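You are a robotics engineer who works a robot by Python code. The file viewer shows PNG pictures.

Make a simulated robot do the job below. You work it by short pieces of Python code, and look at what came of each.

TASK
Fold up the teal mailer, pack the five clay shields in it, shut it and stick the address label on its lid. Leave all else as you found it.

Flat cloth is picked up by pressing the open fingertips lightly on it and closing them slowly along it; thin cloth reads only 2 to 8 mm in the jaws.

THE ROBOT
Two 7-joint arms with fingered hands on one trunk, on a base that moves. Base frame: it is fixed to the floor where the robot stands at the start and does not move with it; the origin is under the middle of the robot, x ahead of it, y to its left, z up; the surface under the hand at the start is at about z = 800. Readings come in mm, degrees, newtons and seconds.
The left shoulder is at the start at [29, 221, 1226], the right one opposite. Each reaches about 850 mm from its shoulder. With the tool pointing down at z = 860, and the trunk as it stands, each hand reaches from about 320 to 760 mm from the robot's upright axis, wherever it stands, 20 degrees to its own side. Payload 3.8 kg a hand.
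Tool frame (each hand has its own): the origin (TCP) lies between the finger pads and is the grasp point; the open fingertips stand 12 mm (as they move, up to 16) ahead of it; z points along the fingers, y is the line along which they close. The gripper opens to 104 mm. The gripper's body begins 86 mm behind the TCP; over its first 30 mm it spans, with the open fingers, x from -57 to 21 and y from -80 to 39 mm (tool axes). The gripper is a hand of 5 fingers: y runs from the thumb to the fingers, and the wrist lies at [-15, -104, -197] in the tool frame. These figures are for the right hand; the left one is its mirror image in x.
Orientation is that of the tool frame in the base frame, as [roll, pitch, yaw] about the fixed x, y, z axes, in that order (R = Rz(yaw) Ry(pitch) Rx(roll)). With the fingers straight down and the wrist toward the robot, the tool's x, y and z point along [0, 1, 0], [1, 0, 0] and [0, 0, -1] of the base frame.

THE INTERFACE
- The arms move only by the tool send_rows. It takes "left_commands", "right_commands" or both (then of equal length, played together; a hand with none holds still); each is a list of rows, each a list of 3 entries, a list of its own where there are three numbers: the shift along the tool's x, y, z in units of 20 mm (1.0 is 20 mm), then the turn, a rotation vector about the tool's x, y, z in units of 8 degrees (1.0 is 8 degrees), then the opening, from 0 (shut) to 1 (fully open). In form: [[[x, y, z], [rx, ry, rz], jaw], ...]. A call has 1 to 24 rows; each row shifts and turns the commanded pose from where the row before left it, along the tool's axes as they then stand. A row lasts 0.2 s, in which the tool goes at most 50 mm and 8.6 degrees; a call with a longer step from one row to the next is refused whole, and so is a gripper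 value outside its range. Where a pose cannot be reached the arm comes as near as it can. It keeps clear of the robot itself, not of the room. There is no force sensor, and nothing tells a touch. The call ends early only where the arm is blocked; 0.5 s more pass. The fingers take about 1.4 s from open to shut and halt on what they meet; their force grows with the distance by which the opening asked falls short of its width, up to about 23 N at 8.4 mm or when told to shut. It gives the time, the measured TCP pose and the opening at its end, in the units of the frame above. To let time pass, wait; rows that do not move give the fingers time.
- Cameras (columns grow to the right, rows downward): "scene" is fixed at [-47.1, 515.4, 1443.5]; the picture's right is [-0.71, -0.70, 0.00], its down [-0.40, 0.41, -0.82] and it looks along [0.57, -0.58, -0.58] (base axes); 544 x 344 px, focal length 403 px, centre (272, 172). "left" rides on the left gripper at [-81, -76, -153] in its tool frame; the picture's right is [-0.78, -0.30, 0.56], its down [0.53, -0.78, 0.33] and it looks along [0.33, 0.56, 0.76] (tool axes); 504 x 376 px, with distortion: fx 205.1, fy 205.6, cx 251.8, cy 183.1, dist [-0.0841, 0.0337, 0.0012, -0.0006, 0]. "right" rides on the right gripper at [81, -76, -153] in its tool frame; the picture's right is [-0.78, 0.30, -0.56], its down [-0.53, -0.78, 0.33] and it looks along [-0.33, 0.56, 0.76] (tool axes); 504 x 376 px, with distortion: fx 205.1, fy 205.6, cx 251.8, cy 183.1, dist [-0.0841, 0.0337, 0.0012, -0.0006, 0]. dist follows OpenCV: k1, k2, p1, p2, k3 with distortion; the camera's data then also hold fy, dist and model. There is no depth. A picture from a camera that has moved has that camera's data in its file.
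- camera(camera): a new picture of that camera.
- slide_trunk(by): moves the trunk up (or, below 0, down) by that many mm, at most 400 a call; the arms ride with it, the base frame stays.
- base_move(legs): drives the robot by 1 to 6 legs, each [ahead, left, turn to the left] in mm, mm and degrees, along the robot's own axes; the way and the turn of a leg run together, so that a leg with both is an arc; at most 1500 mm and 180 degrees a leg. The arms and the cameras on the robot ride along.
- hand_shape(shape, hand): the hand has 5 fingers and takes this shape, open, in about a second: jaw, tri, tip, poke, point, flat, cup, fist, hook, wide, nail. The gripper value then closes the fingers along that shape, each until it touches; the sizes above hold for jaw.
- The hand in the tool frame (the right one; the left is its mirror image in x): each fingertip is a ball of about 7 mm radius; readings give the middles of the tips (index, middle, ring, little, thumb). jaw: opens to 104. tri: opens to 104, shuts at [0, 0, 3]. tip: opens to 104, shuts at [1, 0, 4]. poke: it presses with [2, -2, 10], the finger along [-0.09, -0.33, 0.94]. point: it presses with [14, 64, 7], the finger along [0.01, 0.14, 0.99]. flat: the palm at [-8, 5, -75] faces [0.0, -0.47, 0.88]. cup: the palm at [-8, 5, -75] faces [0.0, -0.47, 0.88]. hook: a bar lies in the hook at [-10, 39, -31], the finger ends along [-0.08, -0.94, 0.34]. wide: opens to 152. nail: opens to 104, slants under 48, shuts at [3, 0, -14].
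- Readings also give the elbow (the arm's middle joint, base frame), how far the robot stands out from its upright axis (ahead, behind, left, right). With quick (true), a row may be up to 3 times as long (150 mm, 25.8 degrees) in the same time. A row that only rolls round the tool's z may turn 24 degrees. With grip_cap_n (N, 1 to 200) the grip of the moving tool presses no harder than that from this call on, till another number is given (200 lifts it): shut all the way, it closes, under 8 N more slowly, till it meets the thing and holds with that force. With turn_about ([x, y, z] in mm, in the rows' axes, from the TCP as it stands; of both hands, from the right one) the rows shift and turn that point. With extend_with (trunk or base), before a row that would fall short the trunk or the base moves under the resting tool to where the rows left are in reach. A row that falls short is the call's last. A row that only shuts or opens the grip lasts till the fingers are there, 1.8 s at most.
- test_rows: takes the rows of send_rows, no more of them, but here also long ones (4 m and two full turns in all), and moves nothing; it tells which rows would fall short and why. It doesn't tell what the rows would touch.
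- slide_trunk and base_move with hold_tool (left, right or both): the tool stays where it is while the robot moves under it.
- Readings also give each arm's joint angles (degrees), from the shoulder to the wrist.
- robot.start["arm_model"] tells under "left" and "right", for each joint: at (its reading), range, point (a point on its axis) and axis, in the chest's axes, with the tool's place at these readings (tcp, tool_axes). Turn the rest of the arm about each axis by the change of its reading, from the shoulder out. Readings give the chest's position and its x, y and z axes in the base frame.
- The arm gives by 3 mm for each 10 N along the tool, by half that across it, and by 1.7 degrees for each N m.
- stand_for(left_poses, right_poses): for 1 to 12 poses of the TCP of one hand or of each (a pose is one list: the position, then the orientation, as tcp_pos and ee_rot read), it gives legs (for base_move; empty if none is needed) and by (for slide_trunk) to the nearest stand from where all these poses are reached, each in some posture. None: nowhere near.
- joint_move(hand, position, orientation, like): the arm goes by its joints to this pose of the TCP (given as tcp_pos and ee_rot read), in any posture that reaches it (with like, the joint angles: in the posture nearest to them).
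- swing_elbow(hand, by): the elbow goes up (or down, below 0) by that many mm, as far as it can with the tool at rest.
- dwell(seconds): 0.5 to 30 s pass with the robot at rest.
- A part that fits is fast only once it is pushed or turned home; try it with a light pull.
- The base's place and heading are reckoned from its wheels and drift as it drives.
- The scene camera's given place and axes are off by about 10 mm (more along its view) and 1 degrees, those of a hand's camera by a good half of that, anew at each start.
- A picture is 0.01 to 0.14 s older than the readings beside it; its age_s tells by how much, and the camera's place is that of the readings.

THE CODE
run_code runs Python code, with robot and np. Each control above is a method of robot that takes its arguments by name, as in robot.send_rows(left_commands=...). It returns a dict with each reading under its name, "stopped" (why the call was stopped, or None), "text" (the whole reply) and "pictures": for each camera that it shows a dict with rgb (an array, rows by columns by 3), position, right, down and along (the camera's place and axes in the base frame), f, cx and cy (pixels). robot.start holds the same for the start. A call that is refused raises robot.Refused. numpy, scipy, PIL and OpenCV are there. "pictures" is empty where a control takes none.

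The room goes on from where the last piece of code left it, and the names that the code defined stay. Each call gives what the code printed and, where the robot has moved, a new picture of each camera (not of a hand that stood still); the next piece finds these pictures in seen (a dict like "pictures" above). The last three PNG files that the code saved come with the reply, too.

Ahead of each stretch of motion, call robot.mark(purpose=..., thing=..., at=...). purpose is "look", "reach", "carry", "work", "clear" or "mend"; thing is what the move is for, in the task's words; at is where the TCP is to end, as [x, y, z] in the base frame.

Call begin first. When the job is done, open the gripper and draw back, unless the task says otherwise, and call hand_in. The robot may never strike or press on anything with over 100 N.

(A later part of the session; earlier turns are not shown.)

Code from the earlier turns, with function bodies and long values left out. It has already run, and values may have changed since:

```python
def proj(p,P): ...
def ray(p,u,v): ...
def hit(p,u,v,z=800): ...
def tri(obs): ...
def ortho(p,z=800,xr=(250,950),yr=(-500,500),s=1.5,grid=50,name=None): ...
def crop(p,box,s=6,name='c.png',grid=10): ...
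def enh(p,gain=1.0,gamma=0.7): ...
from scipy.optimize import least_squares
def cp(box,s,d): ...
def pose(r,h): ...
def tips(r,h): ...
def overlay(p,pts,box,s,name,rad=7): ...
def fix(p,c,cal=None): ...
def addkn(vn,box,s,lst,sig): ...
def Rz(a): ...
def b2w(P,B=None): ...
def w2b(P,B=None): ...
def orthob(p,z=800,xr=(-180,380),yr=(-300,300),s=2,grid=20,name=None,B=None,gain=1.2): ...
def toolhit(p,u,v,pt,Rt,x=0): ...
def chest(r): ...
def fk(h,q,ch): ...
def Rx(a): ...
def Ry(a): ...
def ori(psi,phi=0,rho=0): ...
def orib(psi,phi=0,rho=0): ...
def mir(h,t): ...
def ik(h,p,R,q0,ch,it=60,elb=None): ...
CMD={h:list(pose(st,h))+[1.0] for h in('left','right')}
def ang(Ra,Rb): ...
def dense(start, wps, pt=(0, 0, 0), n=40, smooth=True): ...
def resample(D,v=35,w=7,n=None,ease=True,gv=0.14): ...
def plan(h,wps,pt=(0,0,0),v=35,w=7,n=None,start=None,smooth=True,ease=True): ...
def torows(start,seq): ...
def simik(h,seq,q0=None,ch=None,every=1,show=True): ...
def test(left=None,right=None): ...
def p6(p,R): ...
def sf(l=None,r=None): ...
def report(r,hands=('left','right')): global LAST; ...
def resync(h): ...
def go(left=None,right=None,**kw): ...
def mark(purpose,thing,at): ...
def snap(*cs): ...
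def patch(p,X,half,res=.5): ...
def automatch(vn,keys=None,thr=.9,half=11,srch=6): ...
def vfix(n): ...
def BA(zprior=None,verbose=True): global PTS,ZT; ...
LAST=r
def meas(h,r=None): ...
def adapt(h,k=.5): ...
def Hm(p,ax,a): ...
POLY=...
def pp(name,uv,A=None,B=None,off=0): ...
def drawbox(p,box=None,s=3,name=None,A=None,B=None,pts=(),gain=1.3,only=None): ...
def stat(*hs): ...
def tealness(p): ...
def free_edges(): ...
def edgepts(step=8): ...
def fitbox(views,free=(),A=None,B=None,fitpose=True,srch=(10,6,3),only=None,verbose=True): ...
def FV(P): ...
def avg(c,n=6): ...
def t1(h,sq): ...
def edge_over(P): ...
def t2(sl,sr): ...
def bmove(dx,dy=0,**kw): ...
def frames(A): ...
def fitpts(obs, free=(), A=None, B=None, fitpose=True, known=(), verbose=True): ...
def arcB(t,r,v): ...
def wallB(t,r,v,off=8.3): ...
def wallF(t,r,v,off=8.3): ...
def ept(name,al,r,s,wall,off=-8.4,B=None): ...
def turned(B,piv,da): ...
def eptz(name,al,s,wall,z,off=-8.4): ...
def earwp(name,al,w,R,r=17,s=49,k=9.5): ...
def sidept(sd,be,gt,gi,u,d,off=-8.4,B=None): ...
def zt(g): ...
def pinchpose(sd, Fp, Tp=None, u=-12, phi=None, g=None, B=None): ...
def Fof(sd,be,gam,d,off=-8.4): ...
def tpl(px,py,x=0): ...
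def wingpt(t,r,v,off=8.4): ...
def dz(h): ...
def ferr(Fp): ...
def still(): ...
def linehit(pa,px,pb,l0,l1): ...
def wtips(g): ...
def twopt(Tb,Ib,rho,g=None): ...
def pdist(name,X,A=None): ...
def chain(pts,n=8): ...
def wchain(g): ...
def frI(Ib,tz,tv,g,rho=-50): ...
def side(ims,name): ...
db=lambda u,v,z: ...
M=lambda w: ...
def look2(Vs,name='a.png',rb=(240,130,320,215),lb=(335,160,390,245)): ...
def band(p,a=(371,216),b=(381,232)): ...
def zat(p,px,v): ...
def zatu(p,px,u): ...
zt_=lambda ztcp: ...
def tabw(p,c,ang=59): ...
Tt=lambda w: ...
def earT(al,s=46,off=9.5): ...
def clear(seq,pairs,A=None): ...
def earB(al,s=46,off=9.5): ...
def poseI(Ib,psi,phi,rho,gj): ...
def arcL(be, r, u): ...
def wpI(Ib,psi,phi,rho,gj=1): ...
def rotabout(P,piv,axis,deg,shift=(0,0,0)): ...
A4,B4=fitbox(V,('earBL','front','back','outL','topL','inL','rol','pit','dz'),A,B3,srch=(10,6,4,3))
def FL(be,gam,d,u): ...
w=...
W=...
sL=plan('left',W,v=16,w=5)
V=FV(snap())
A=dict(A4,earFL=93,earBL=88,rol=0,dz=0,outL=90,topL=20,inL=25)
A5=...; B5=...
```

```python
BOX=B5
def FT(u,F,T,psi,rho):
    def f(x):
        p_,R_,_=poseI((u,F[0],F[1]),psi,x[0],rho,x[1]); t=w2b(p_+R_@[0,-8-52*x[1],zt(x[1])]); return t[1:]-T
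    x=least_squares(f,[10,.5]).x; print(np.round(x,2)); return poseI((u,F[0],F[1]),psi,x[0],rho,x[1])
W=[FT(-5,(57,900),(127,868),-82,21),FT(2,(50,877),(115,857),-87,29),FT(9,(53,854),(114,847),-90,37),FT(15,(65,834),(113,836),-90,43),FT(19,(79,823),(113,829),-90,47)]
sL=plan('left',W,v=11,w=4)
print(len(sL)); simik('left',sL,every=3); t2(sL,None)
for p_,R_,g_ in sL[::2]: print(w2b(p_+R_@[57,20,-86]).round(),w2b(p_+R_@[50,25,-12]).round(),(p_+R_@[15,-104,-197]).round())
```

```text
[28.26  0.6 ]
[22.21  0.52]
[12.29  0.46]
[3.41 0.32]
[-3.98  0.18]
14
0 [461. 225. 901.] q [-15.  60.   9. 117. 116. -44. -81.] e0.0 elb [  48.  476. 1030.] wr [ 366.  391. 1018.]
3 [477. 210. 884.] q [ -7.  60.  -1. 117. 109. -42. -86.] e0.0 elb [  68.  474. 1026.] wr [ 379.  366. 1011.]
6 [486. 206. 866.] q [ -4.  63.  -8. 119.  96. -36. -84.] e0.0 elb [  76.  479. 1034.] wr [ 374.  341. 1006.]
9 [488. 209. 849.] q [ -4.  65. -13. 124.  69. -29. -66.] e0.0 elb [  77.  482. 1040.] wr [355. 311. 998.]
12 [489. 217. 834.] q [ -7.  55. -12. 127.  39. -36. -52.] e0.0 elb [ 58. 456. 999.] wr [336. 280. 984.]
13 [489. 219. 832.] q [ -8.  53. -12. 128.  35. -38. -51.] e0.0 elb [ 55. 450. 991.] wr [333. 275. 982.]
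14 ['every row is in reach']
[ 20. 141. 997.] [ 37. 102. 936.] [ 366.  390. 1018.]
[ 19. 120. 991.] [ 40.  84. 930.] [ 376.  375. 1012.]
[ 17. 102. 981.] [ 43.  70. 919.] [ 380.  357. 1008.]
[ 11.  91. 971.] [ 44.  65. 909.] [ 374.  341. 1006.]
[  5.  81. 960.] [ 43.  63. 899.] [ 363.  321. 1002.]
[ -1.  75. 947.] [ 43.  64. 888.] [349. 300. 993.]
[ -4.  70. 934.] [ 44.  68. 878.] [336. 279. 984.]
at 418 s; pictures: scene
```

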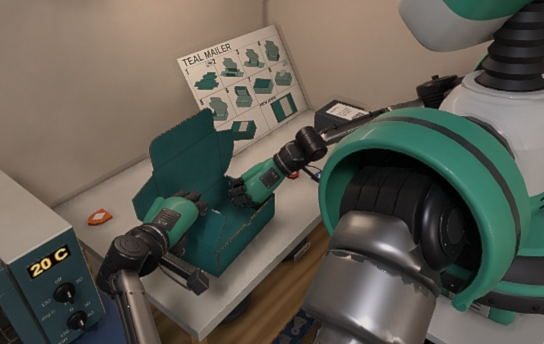

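```python
sL=plan('left',W[:4],v=11,w=4)
mark('work','left inner wall of the mailer',sL[-1][0])
r=go(sL+[sL[-1]],None); stat()
V=FV(snap())
A=dict(A5,outL=90,topL=80,inL=60)
side([drawbox(V[0],(200,110,400,310),5,None,A,BOX,pts=tips(LAST,'left'),gain=1.8),drawbox(V[2],(130,150,290,300),5,None,A,BOX,pts=tips(LAST,'left'))],'l2.png')
```

```text
left t 421.6 tcp [488.4 213.9 847.6] err [-0.2  2.   5.8] rot [ 0.3 -0.4  0.1] gap 34.2 q [ -6.  62. -12. 126.  54. -31. -56.] elb [  71.  478. 1029.]
right t 421.6 tcp [538.4  27.4 818.9] err [ 0.2 -1.9  5.2] rot [ 0.1  0.  -0.2] gap 0.0 q [ 62.  37. -84. 104.  40. -31. -42.] elb [ 278. -377. 1031.]
["left joints allow a turn about the tool's z of: [220.0, -70.0]"]
left defl [-0.4  1.6  5.4] tips [[12.2, 71.2, 843.3], [25.7, 68.5, 854.6], [21.3, 112.6, 848.2]] tool [[-5.8, 19.6, 1.5], [11.8, 22.2, 2.7], [4.1, -21.9, 1.9]]
right defl [-0.6 -1.6  5.3] tips [[19.9, -99.6, 811.9], [31.1, -97.4, 825.0], [23.4, -115.6, 817.3]] tool [[6.3, 3.3, 3.0], [-11.0, 4.1, 2.4], [1.3, -13.2, 3.3]]
at 422 s; pictures: scene, left, l2.png
```

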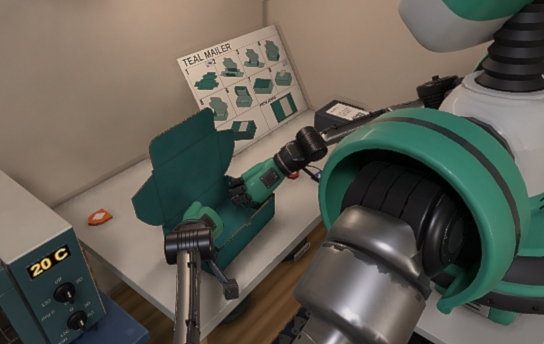

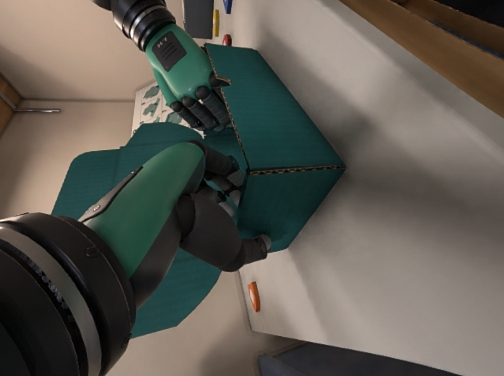

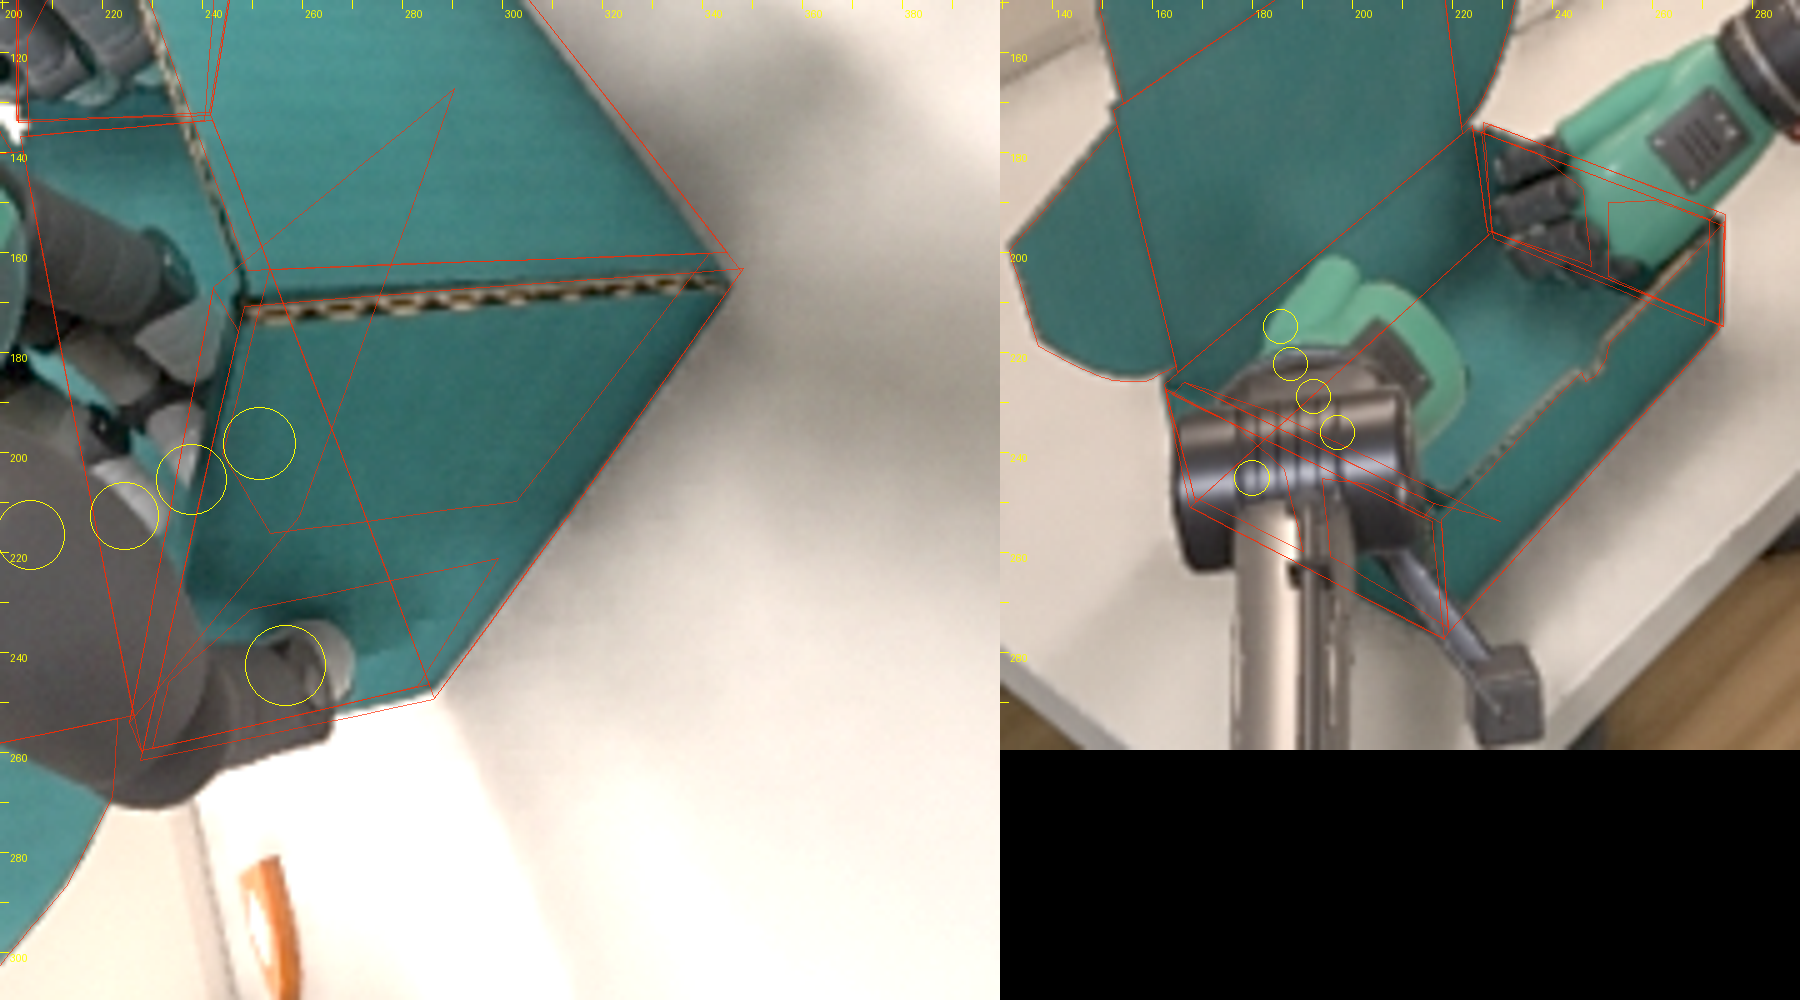

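```python
print(LAST['left_fingertips'])
side([crop(enh(V[0],2.4),(195,130,285,280),7,None),crop(enh(V[1],2.0),(290,0,380,110),9,None)],'l3.png')
crop(enh(V[2],2.0),(175,195,245,275),12,'s3.png')
```

```text
[[-5.8, 19.6, 1.5], [11.8, 22.2, 2.7], [28.5, 22.5, 0.8], [43.6, 23.3, -11.6], [4.1, -21.9, 1.9]]
at 422 s; pictures: l3.png, s3.png
```

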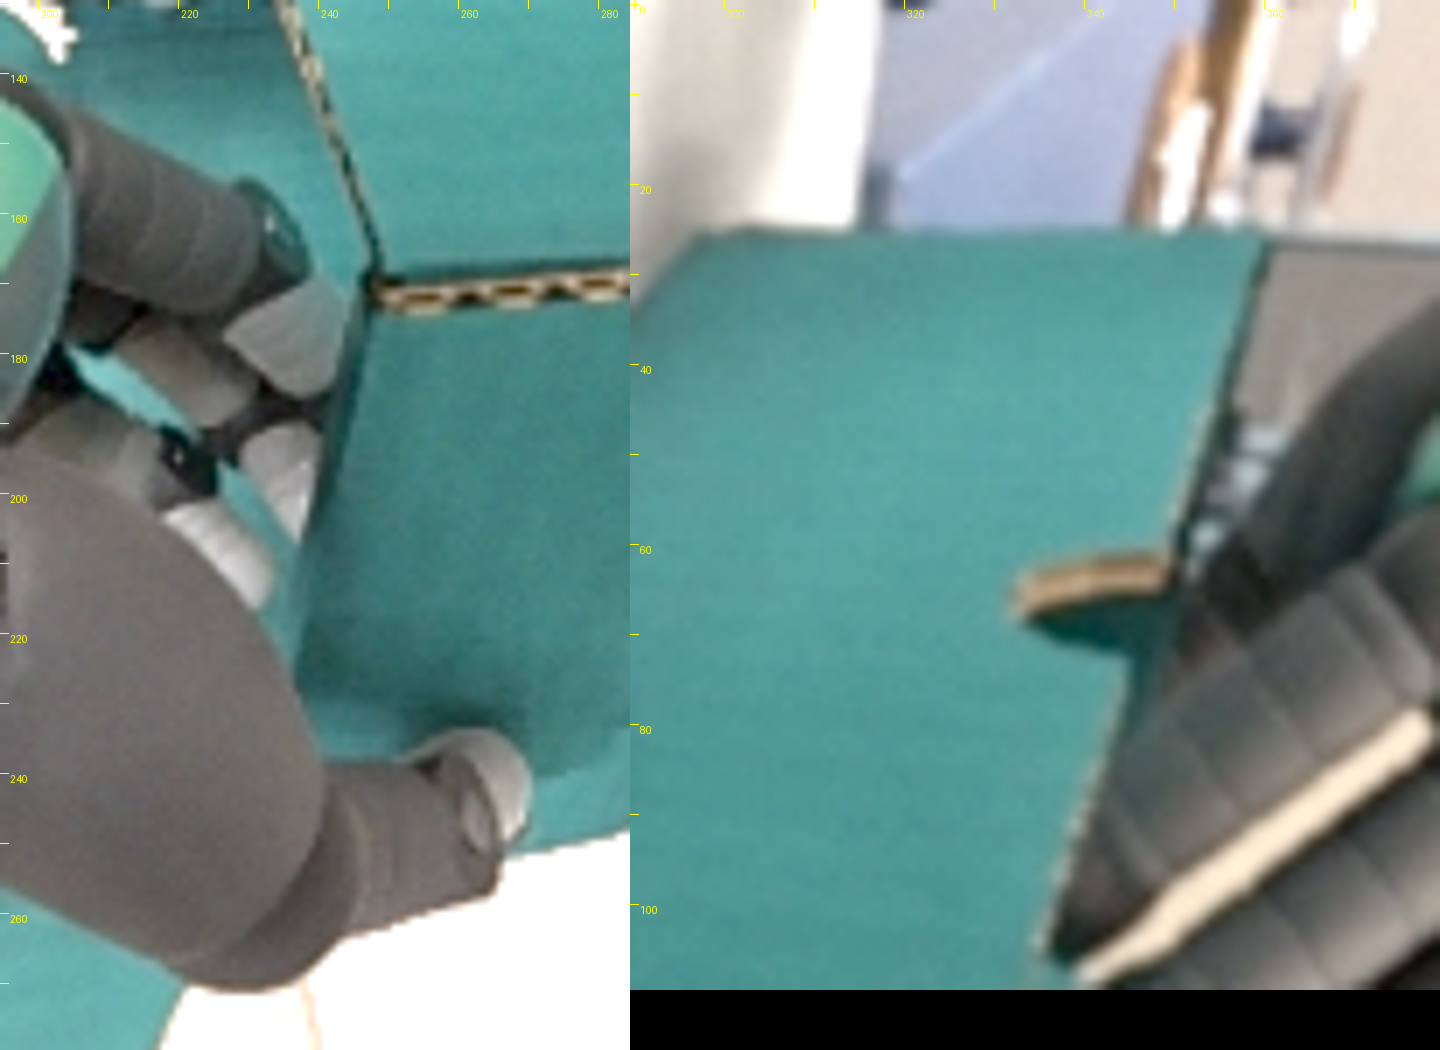

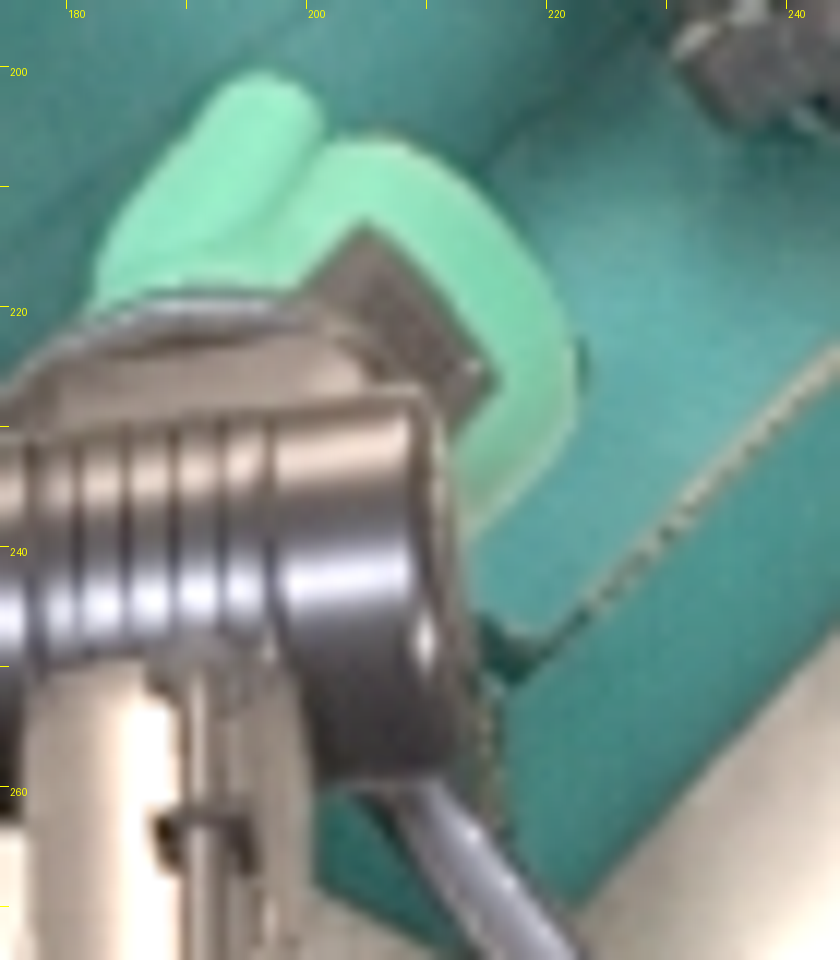

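```python
p_,R_=meas('left')
def onx(pic,px,x=0):
    d=ray(pic,*px); o=R_.T@(pic['position']-p_); d=R_.T@d; return o+d*(x-o[0])/d[0]
for n,px,x in (('thMCP',(226,254),2),('thIP',(255,248),3),('thtip',(262,242),4),('thenar mid',(205,232),1),('thenar edge',(228,215),1),('thenar edge2',(240,243),2),('idxPIP',(232,163),-7),('idxMCP',(203,152),-10),('idxDIP',(240,180),-6)):
    t=onx(V[0],px,x); print(n,t.round(1),w2b(p_+R_@t).round(1))
# top edge of the strip / inner wall seen by the right camera
for px in ((360,28),(357,45),(353,56),(348,70)):
    d=ray(V[1],*px); o=w2b(V[1]['position']); d=d@Rz(BOX['a'])
    print(px,[ (o+d*(vv-o[1])/d[1]).round(1).tolist() for vv in (70,85,100)])
for px in ((244,172),(241,190),(237,215),(247,173),(238,212)):
    d=ray(V[0],*px); o=w2b(V[0]['position']); d=d@Rz(BOX['a'])
    print(px,[ (o+d*(vv-o[1])/d[1]).round(1).tolist() for vv in (100,108)])
```

```text
thMCP [  2.  -37.6 -47.7] [-14.4 130.7 881.7]
thIP [  3.  -29.   -6.9] [ 14.  119.8 853.2]
thtip [  4.  -21.   10.6] [ 26.5 110.9 841.5]
thenar mid [  1.  -25.2 -64.4] [-27.1 119.2 893.6]
thenar edge [  1.   -5.6 -35.3] [ -7.9  98.  873.3]
thenar edge2 [  2.  -27.6 -28.1] [ -1.4 119.6 867.9]
idxPIP [ -7.   54.5 -17. ] [ -3.4  37.  856.9]
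idxMCP [-10.   38.2 -62.7] [-36.3  55.8 887.2]
idxDIP [ -6.   36.1 -10.5] [  2.5  55.  852.1]
(360, 28) [[-73.4, 70.0, 869.7], [-69.2, 85.0, 869.5], [-65.0, 100.0, 869.2]]
(357, 45) [[-59.7, 70.0, 871.0], [-54.6, 85.0, 870.9], [-49.5, 100.0, 870.7]]
(353, 56) [[-49.8, 70.0, 870.0], [-44.0, 85.0, 869.8], [-38.3, 100.0, 869.5]]
(348, 70) [[-35.8, 70.0, 868.7], [-29.2, 85.0, 868.3], [-22.6, 100.0, 868.0]]
(244, 172) [[-57.7, 100.0, 868.0], [-66.5, 108.0, 871.3]]
(241, 190) [[-40.5, 100.0, 867.6], [-51.0, 108.0, 870.9]]
(237, 215) [[-9.3, 100.0, 866.7], [-22.9, 108.0, 870.1]]
(247, 173) [[-56.6, 100.0, 866.0], [-65.5, 108.0, 869.5]]
(238, 212) [[-13.5, 100.0, 866.4], [-26.7, 108.0, 869.8]]
at 422 s; pictures: none, as the robot has not moved
```

```python
W=[poseI((17,79,833),-90,-1,46,.19),poseI((20,92,827),-90,-4,48,.06)]
sL=plan('left',W,v=8,w=3)
print(len(sL))
mark('work','left inner wall of the mailer',sL[-1][0])
r=go(sL+[sL[-1]],None); stat()
V=FV(snap())
side([crop(enh(V[0],2.4),(195,130,355,280),6,None),crop(enh(V[1],2.0),(290,0,380,110),8,None)],'l3.png')
```

```text
5
left t 423.3 tcp [487.5 222.7 841.6] err [-2.5 -2.8  6.8] rot [-0.7 -0.6 -0.4] gap 20.5 q [-10.  55. -10. 129.  36. -35. -50.] elb [  51.  456. 1001.]
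right t 423.3 tcp [538.2  27.2 819. ] err [ 0.  -2.1  5.3] rot [ 0.3  0.1 -0.4] gap 0.0 q [ 62.  37. -84. 104.  39. -31. -42.] elb [ 282. -376. 1033.]
["left joints allow a turn about the tool's z of: [220.0, -60.0]"]
left defl [-2.8 -2.6  7.3] tips [[17.2, 82.4, 835.6], [26.6, 85.8, 848.1], [20.2, 113.8, 845.2]] tool [[-4.7, 17.4, 3.0], [10.9, 14.0, 1.9], [4.7, -14.1, 0.6]]
right defl [-0.4 -1.7  5.7] tips [[19.7, -99.7, 812.0], [31.4, -96.1, 824.2], [23.1, -115.8, 817.4]] tool [[6.3, 3.3, 3.0], [-10.8, 5.6, 3.3], [1.3, -13.2, 3.3]]
at 423 s; pictures: scene, left, l3.png
```

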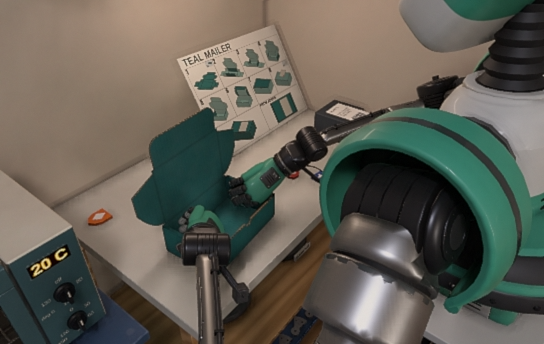

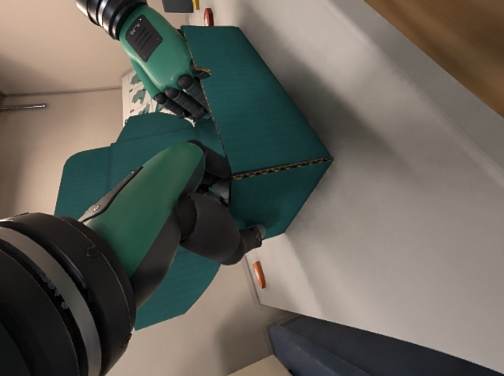

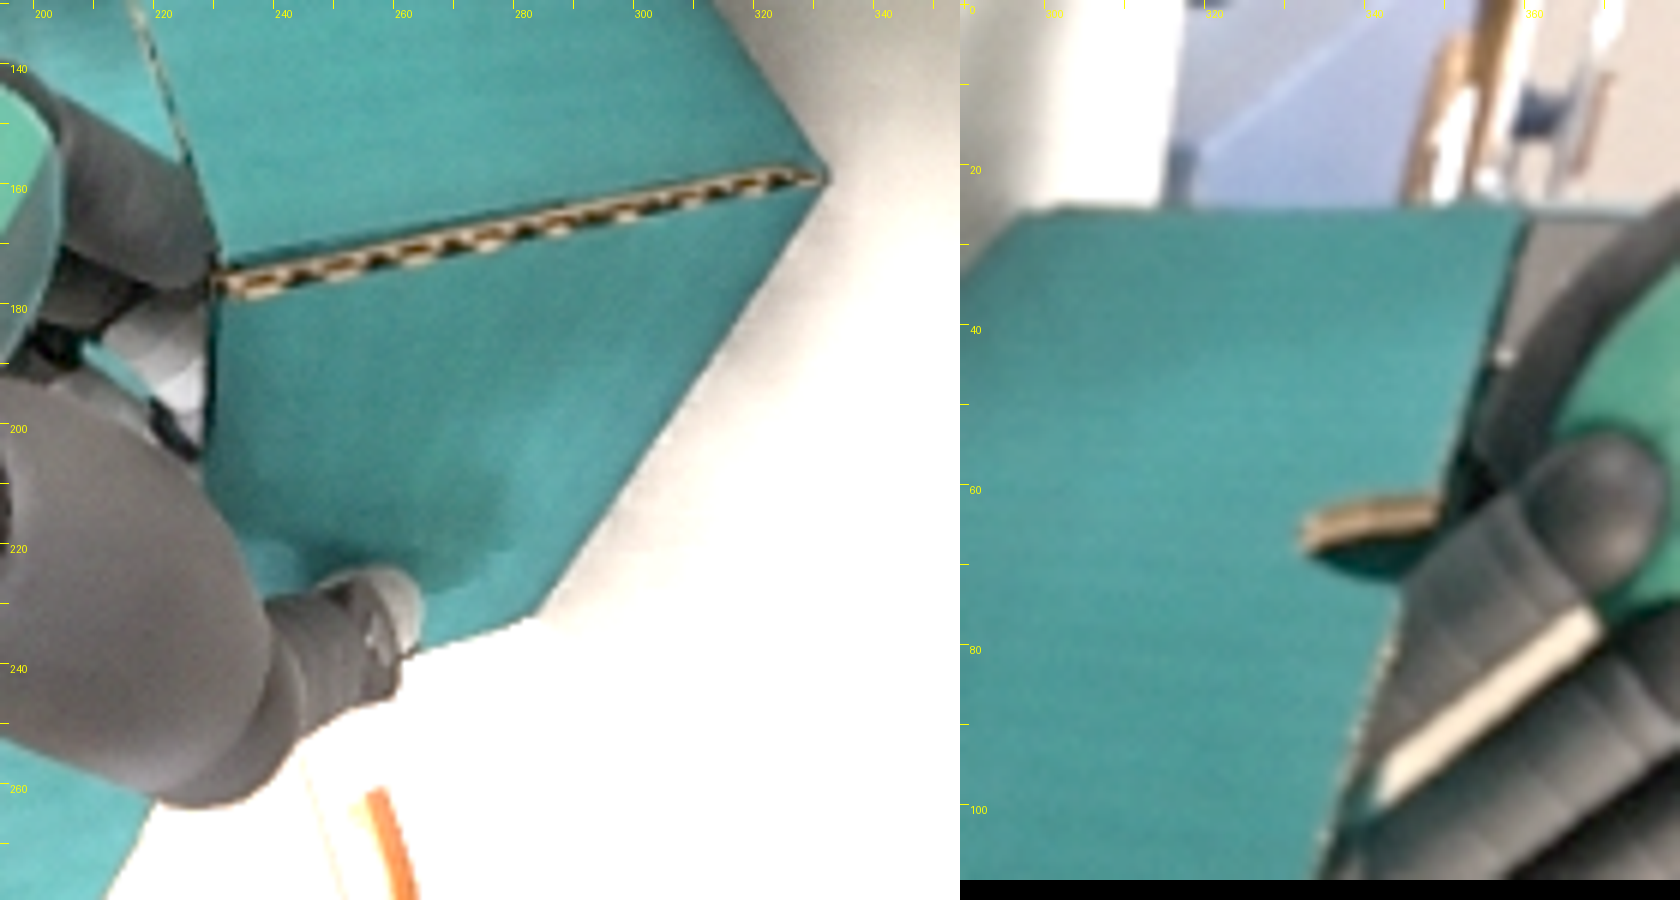

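```python
print(w2b(CMD['left'][0]),w2b(meas('left')[0]))
RL=orib(-90,-5,48)
sL=plan('left',[(b2w((18.5,106,842)),RL,0.0)],n=2)
mark('work','left inner wall of the mailer',sL[-1][0])
r=go(sL+[sL[-1]]*4,None); stat()
V=FV(snap())
side([crop(enh(V[0],2.4),(195,130,355,280),6,None),crop(enh(V[1],2.0),(290,0,380,110),8,None)],'l3.png')
```

```text
[ 20.31014258 101.79612082 834.79454275] [ 17.46188642  99.2435086  842.08237512]
left t 424.9 tcp [486.5 226.2 844.3] err [-0.7 -3.   2.3] rot [-0.6 -0.5 -0.3] gap 16.3 q [-11.  55.  -8. 130.  35. -37. -49.] elb [ 52. 457. 998.]
right t 424.9 tcp [539.3  29.9 819.7] err [1.1 0.6 6. ] rot [ 0.4 -0.  -0.3] gap 0.0 q [ 62.  37. -84. 104.  39. -31. -42.] elb [ 282. -376. 1033.]
["left joints allow a turn about the tool's z of: [220.0, -60.0]"]
left defl [-1.3 -3.2  2.3] tips [[16.1, 86.8, 836.5], [26.9, 89.9, 849.9], [20.0, 114.9, 845.2]] tool [[-6.6, 16.7, 3.2], [10.6, 13.7, 2.6], [2.7, -11.5, 2.4]]
right defl [ 0.6 -0.2  6. ] tips [[22.2, -95.0, 812.0], [33.1, -93.8, 824.9], [24.8, -113.4, 818.0]] tool [[6.1, 5.7, 3.8], [-10.8, 5.6, 3.3], [1.3, -13.2, 3.3]]
at 425 s; pictures: scene, left, l3.png
```

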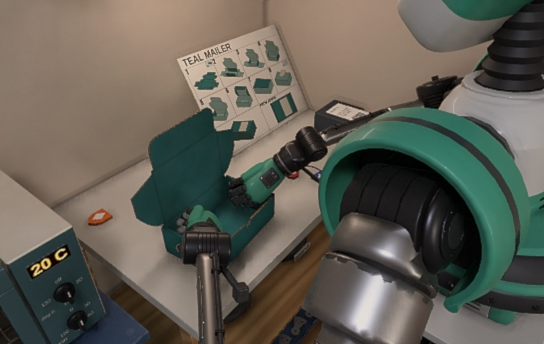

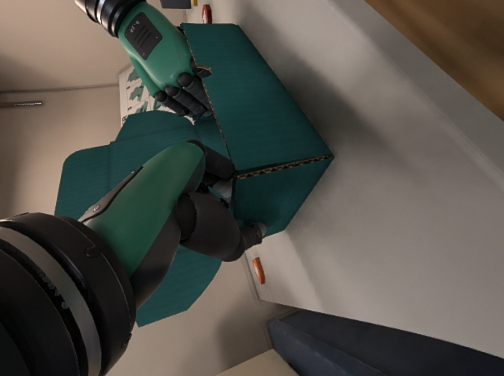

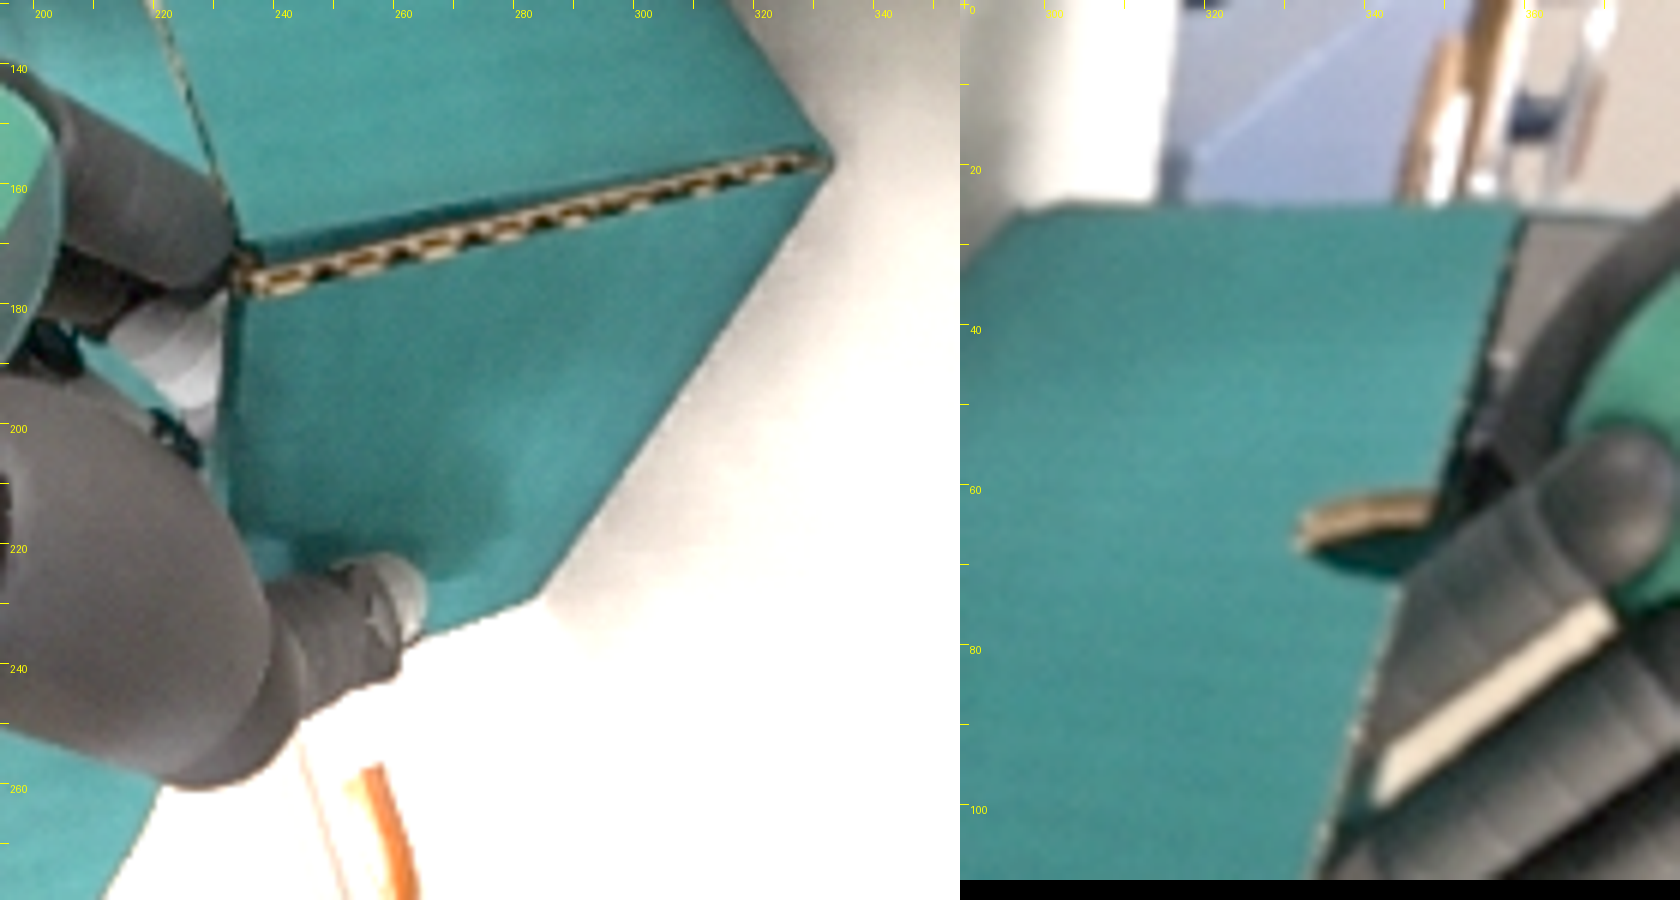

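```python
U=db(1,0,0); PL0=list(CMD['left'])
P1=rotabout(PL0,b2w((20,115,845)),U,-9,db(0,0,3))
sL=plan('left',[P1],n=3)
mark('work','left inner wall of the mailer',sL[-1][0])
r=go(sL+[sL[-1]]*3,None); stat()
V=FV(snap())
side([crop(enh(V[0],2.4),(195,130,355,280),6,None),crop(enh(V[1],2.0),(290,0,380,110),8,None)],'l3.png')
```

```text
left t 426.4 tcp [486.6 225.6 847.6] err [-0.7 -3.2  1.2] rot [-0.1 -0.2 -0.1] gap 15.6 q [-16.  57.  -5. 128.  42. -26. -50.] elb [  39.  467. 1014.]
right t 426.4 tcp [539.6  30.8 820.5] err [1.4 1.5 6.8] rot [ 0.5  0.1 -0.3] gap 0.0 q [ 62.  37. -84. 104.  39. -31. -42.] elb [ 279. -376. 1034.]
["left joints allow a turn about the tool's z of: [230.0, -60.0]"]
left defl [-1.3 -2.7  0.9] tips [[16.2, 86.0, 841.5], [27.9, 89.1, 855.6], [20.6, 115.6, 849.8]] tool [[-7.0, 15.9, 3.8], [11.5, 15.0, 3.0], [5.5, -12.4, 0.9]]
right defl [1.  0.4 6.4] tips [[22.6, -94.2, 812.8], [33.4, -92.7, 824.5], [25.3, -112.6, 818.8]] tool [[6.1, 5.7, 3.8], [-9.8, 6.0, 4.0], [1.3, -13.2, 3.3]]
at 426 s; pictures: scene, left, l3.png
```

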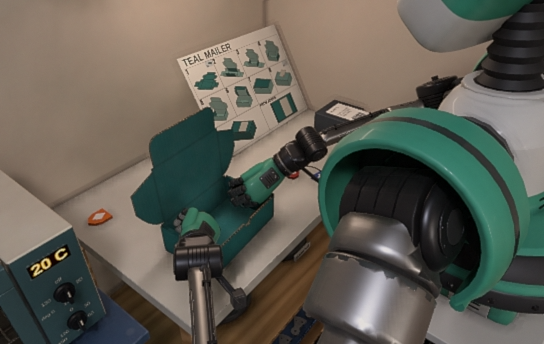

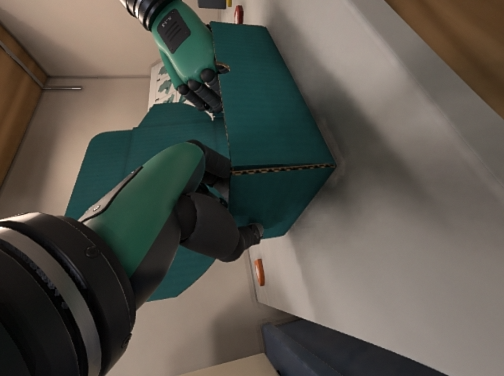

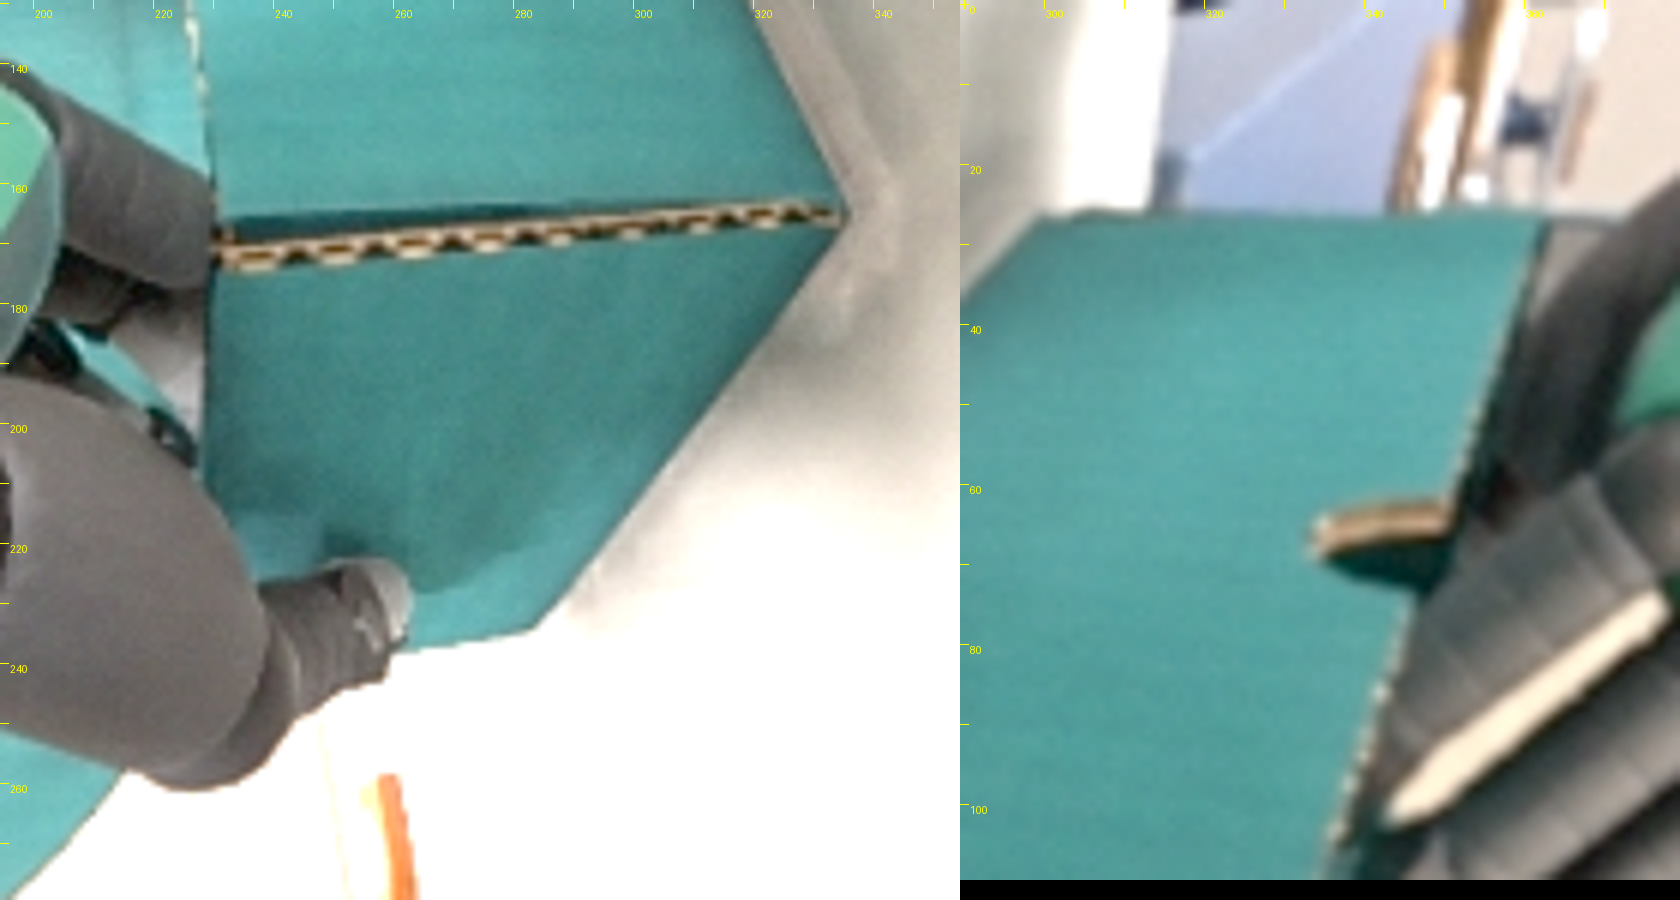

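```python
P2=rotabout(PL0,b2w((20,115,845)),U,-3,db(0,-1,-0.5))
sL=plan('left',[P2],n=2)
mark('work','left inner wall of the mailer',sL[-1][0])
r=go(sL+[sL[-1]]*4,None,grip_cap_n=200); stat(); print(r['text'])
V=FV(snap())
side([crop(enh(V[0],2.4),(195,130,355,280),6,None),crop(enh(V[1],2.0),(290,0,380,110),8,None)],'l3.png')
```

```text
left t 427.7 tcp [487.7 227.7 844. ] err [ 0.2 -0.4  2. ] rot [-0.4  0.   0.1] gap 15.9 q [-12.  55.  -8. 129.  37. -34. -49.] elb [  47.  457. 1005.]
right t 427.7 tcp [539.5  30.9 820.4] err [1.3 1.6 6.7] rot [ 0.4 -0.  -0.5] gap 0.0 q [ 62.  37. -84. 104.  39. -31. -42.] elb [ 281. -375. 1034.]
["left joints allow a turn about the tool's z of: [230.0, -60.0]"]
left defl [-0.7 -0.4  2.1] tips [[18.8, 88.1, 837.2], [28.5, 91.3, 850.7], [22.4, 117.5, 845.1]] tool [[-5.6, 16.3, 3.9], [11.0, 13.8, 2.2], [3.9, -12.8, 2.7]]
right defl [0.4 1.6 6.7] tips [[22.6, -94.1, 812.7], [33.9, -92.6, 824.0], [25.6, -113.1, 820.2]] tool [[6.1, 5.7, 3.8], [-9.9, 6.1, 4.6], [0.0, -14.0, 2.7]]
t: 427.7
left_tcp_pos: [487.7, 227.7, 844.0]
left_ee_rot: [-180.0, -47.8, 17.1]
left_finger_gap: 15.9
left_shape: wide
left_fingertips: [[-5.6, 16.3, 3.9], [11.0, 13.8, 2.2], [27.6, 11.2, -0.1], [42.5, 13.0, -12.7], [3.9, -12.8, 2.7]]
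left_joint angles: [-12.3, 55.4, -7.5, 129.0, 36.6, -33.7, -49.1]
left_elbow: [47.4, 457.2, 1004.6]
right_tcp_pos: [539.5, 30.9, 820.4]
right_ee_rot: [-170.3, 47.8, -160.2]
right_finger_gap: 0.0
right_shape: jaw
right_fingertips: [[6.1, 5.7, 3.8], [-9.9, 6.1, 4.6], [-27.0, 3.4, 0.2], [-42.2, 1.6, -12.5], [0.0, -14.0, 2.7]]
right_joint angles: [61.5, 37.1, -83.8, 104.5, 38.9, -31.4, -41.9]
right_elbow: [281.0, -374.9, 1034.4]
left joints allow a turn about the tool's z of: [230.0, -60.0]
trunk travel left (down, up): [-249.0, 207.0]
robot x, y, heading: [30.4, -1.6, -0.1]
stands out: [536.0, 347.0, 539.0, 440.0]
chest position: [31.3, -0.5, 1177.8]
chest axes: [[0.9936, -0.0011, -0.1127], [0.0011, 1.0, 0.0001], [0.1127, -0.0002, 0.9936]]
at 428 s; pictures: scene, left, l3.png
```

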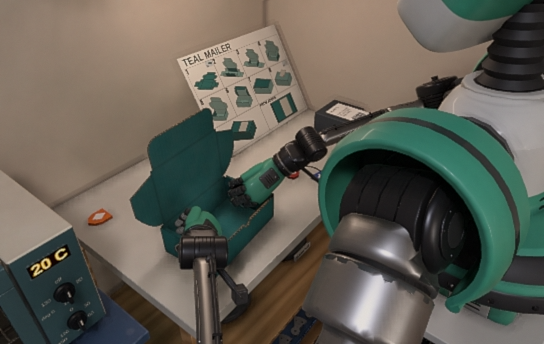

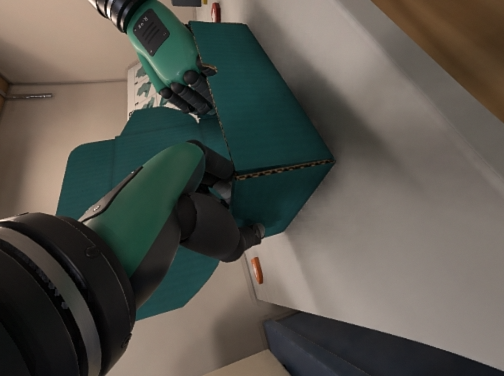

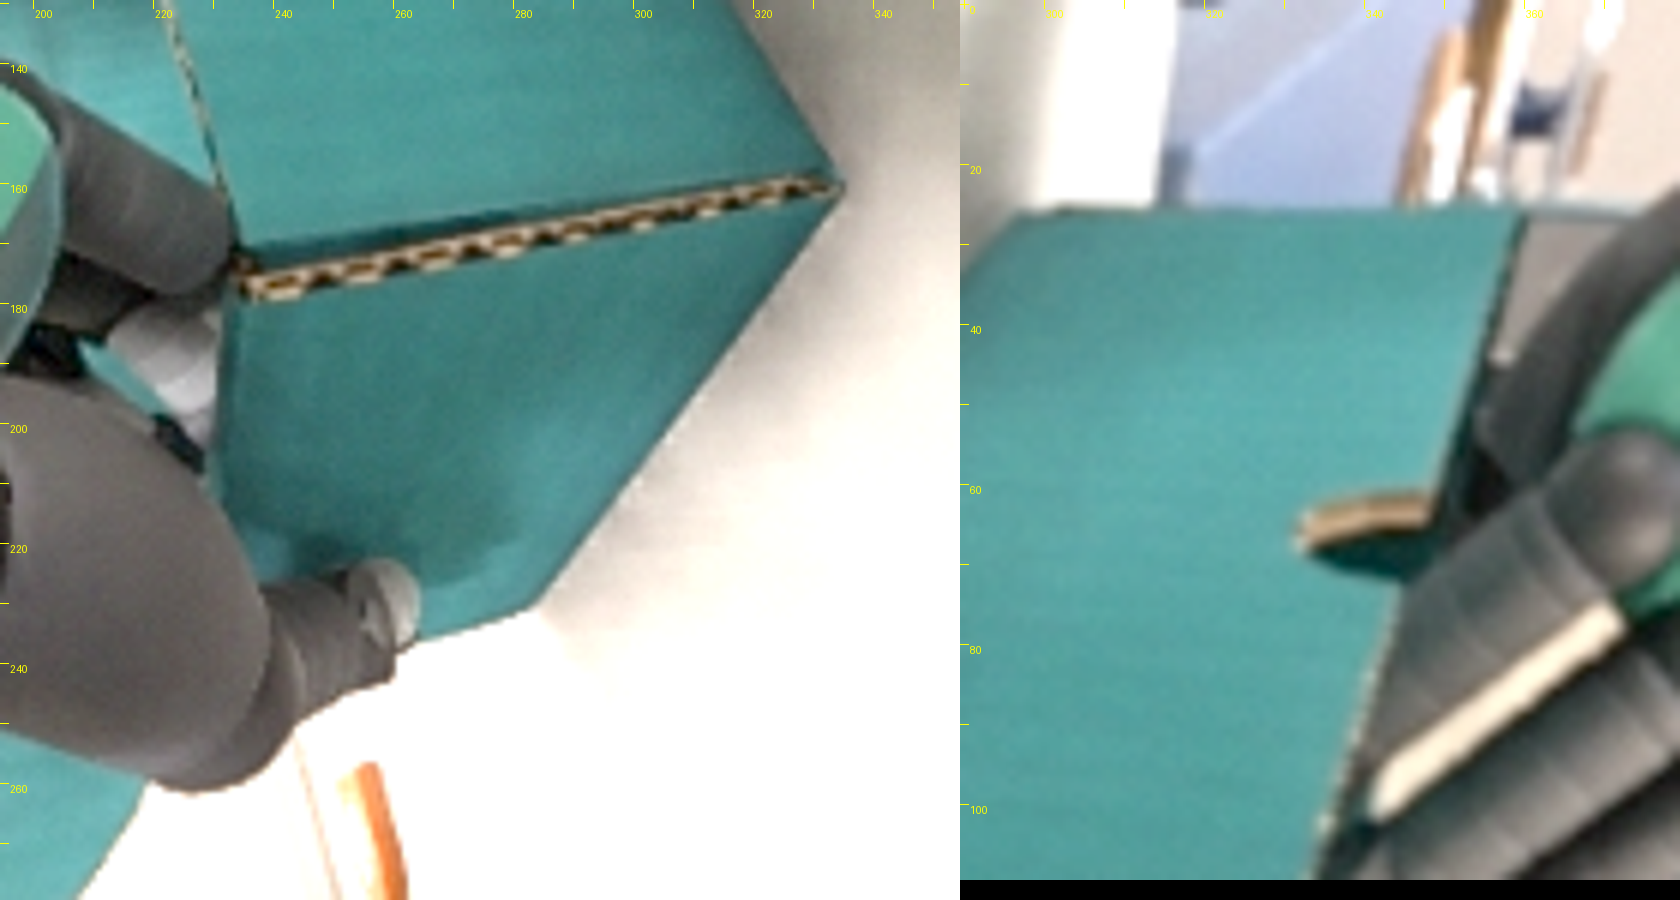

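```python
V=FV(snap())
A=dict(A5,outL=89,topL=90,inL=77,earFL=93,earBL=89)
A6,B6=fitbox(V,('front','back','outL'),A,BOX,srch=(6,4,3),only=['front','back','lid','tuck','wingL','wingR','outL','outR','base'])
BOX=B6
s1=plan('left',[(b2w((19,100,842)),orib(-90,0,48),.687*.2),(b2w((21,98.5,827)),orib(-90,0,48),.687*.22)],n=5)
mark('mend','left inner wall of the mailer',s1[-1][0])
r=go(s1,None); stat()
V=FV(snap())
side([crop(enh(V[0],2.4),(180,130,340,280),6,None),crop(enh(V[1],2.0),(290,0,380,110),8,None)],'l3.png')
```

```text
n [128, 113, 147] med 0.66 c [495.8 124.4] a 12.64 {'front': np.float64(88.8), 'back': np.float64(85.7), 'outL': np.float64(87.0)}
left t 429.2 tcp [495.1 224.6 829.8] err [ 0.4 -0.5  2.8] rot [-0.3 -0.3 -0.1] gap 25.5 q [ -8.  60. -13. 125.  44. -27. -55.] elb [  61.  468. 1020.]
right t 429.2 tcp [539.7  30.7 820.3] err [1.5 1.4 6.6] rot [ 0.3  0.1 -0.6] gap 0.0 q [ 62.  37. -84. 104.  39. -32. -42.] elb [ 281. -375. 1034.]
["left joints allow a turn about the tool's z of: [220.0, -70.0]"]
left defl [-0.4 -0.4  3.1] tips [[20.4, 77.0, 822.8], [29.1, 80.8, 837.1], [25.3, 115.1, 831.1]] tool [[-5.9, 20.9, 4.1], [10.6, 17.1, 1.1], [3.7, -17.2, 2.0]]
right defl [0.7 1.3 6.9] tips [[21.1, -96.2, 812.6], [31.3, -95.4, 824.3], [24.3, -115.1, 818.9]] tool [[6.1, 5.7, 3.8], [-9.4, 5.2, 3.5], [0.9, -13.8, 3.4]]
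at 429 s; pictures: scene, left, l3.png
```

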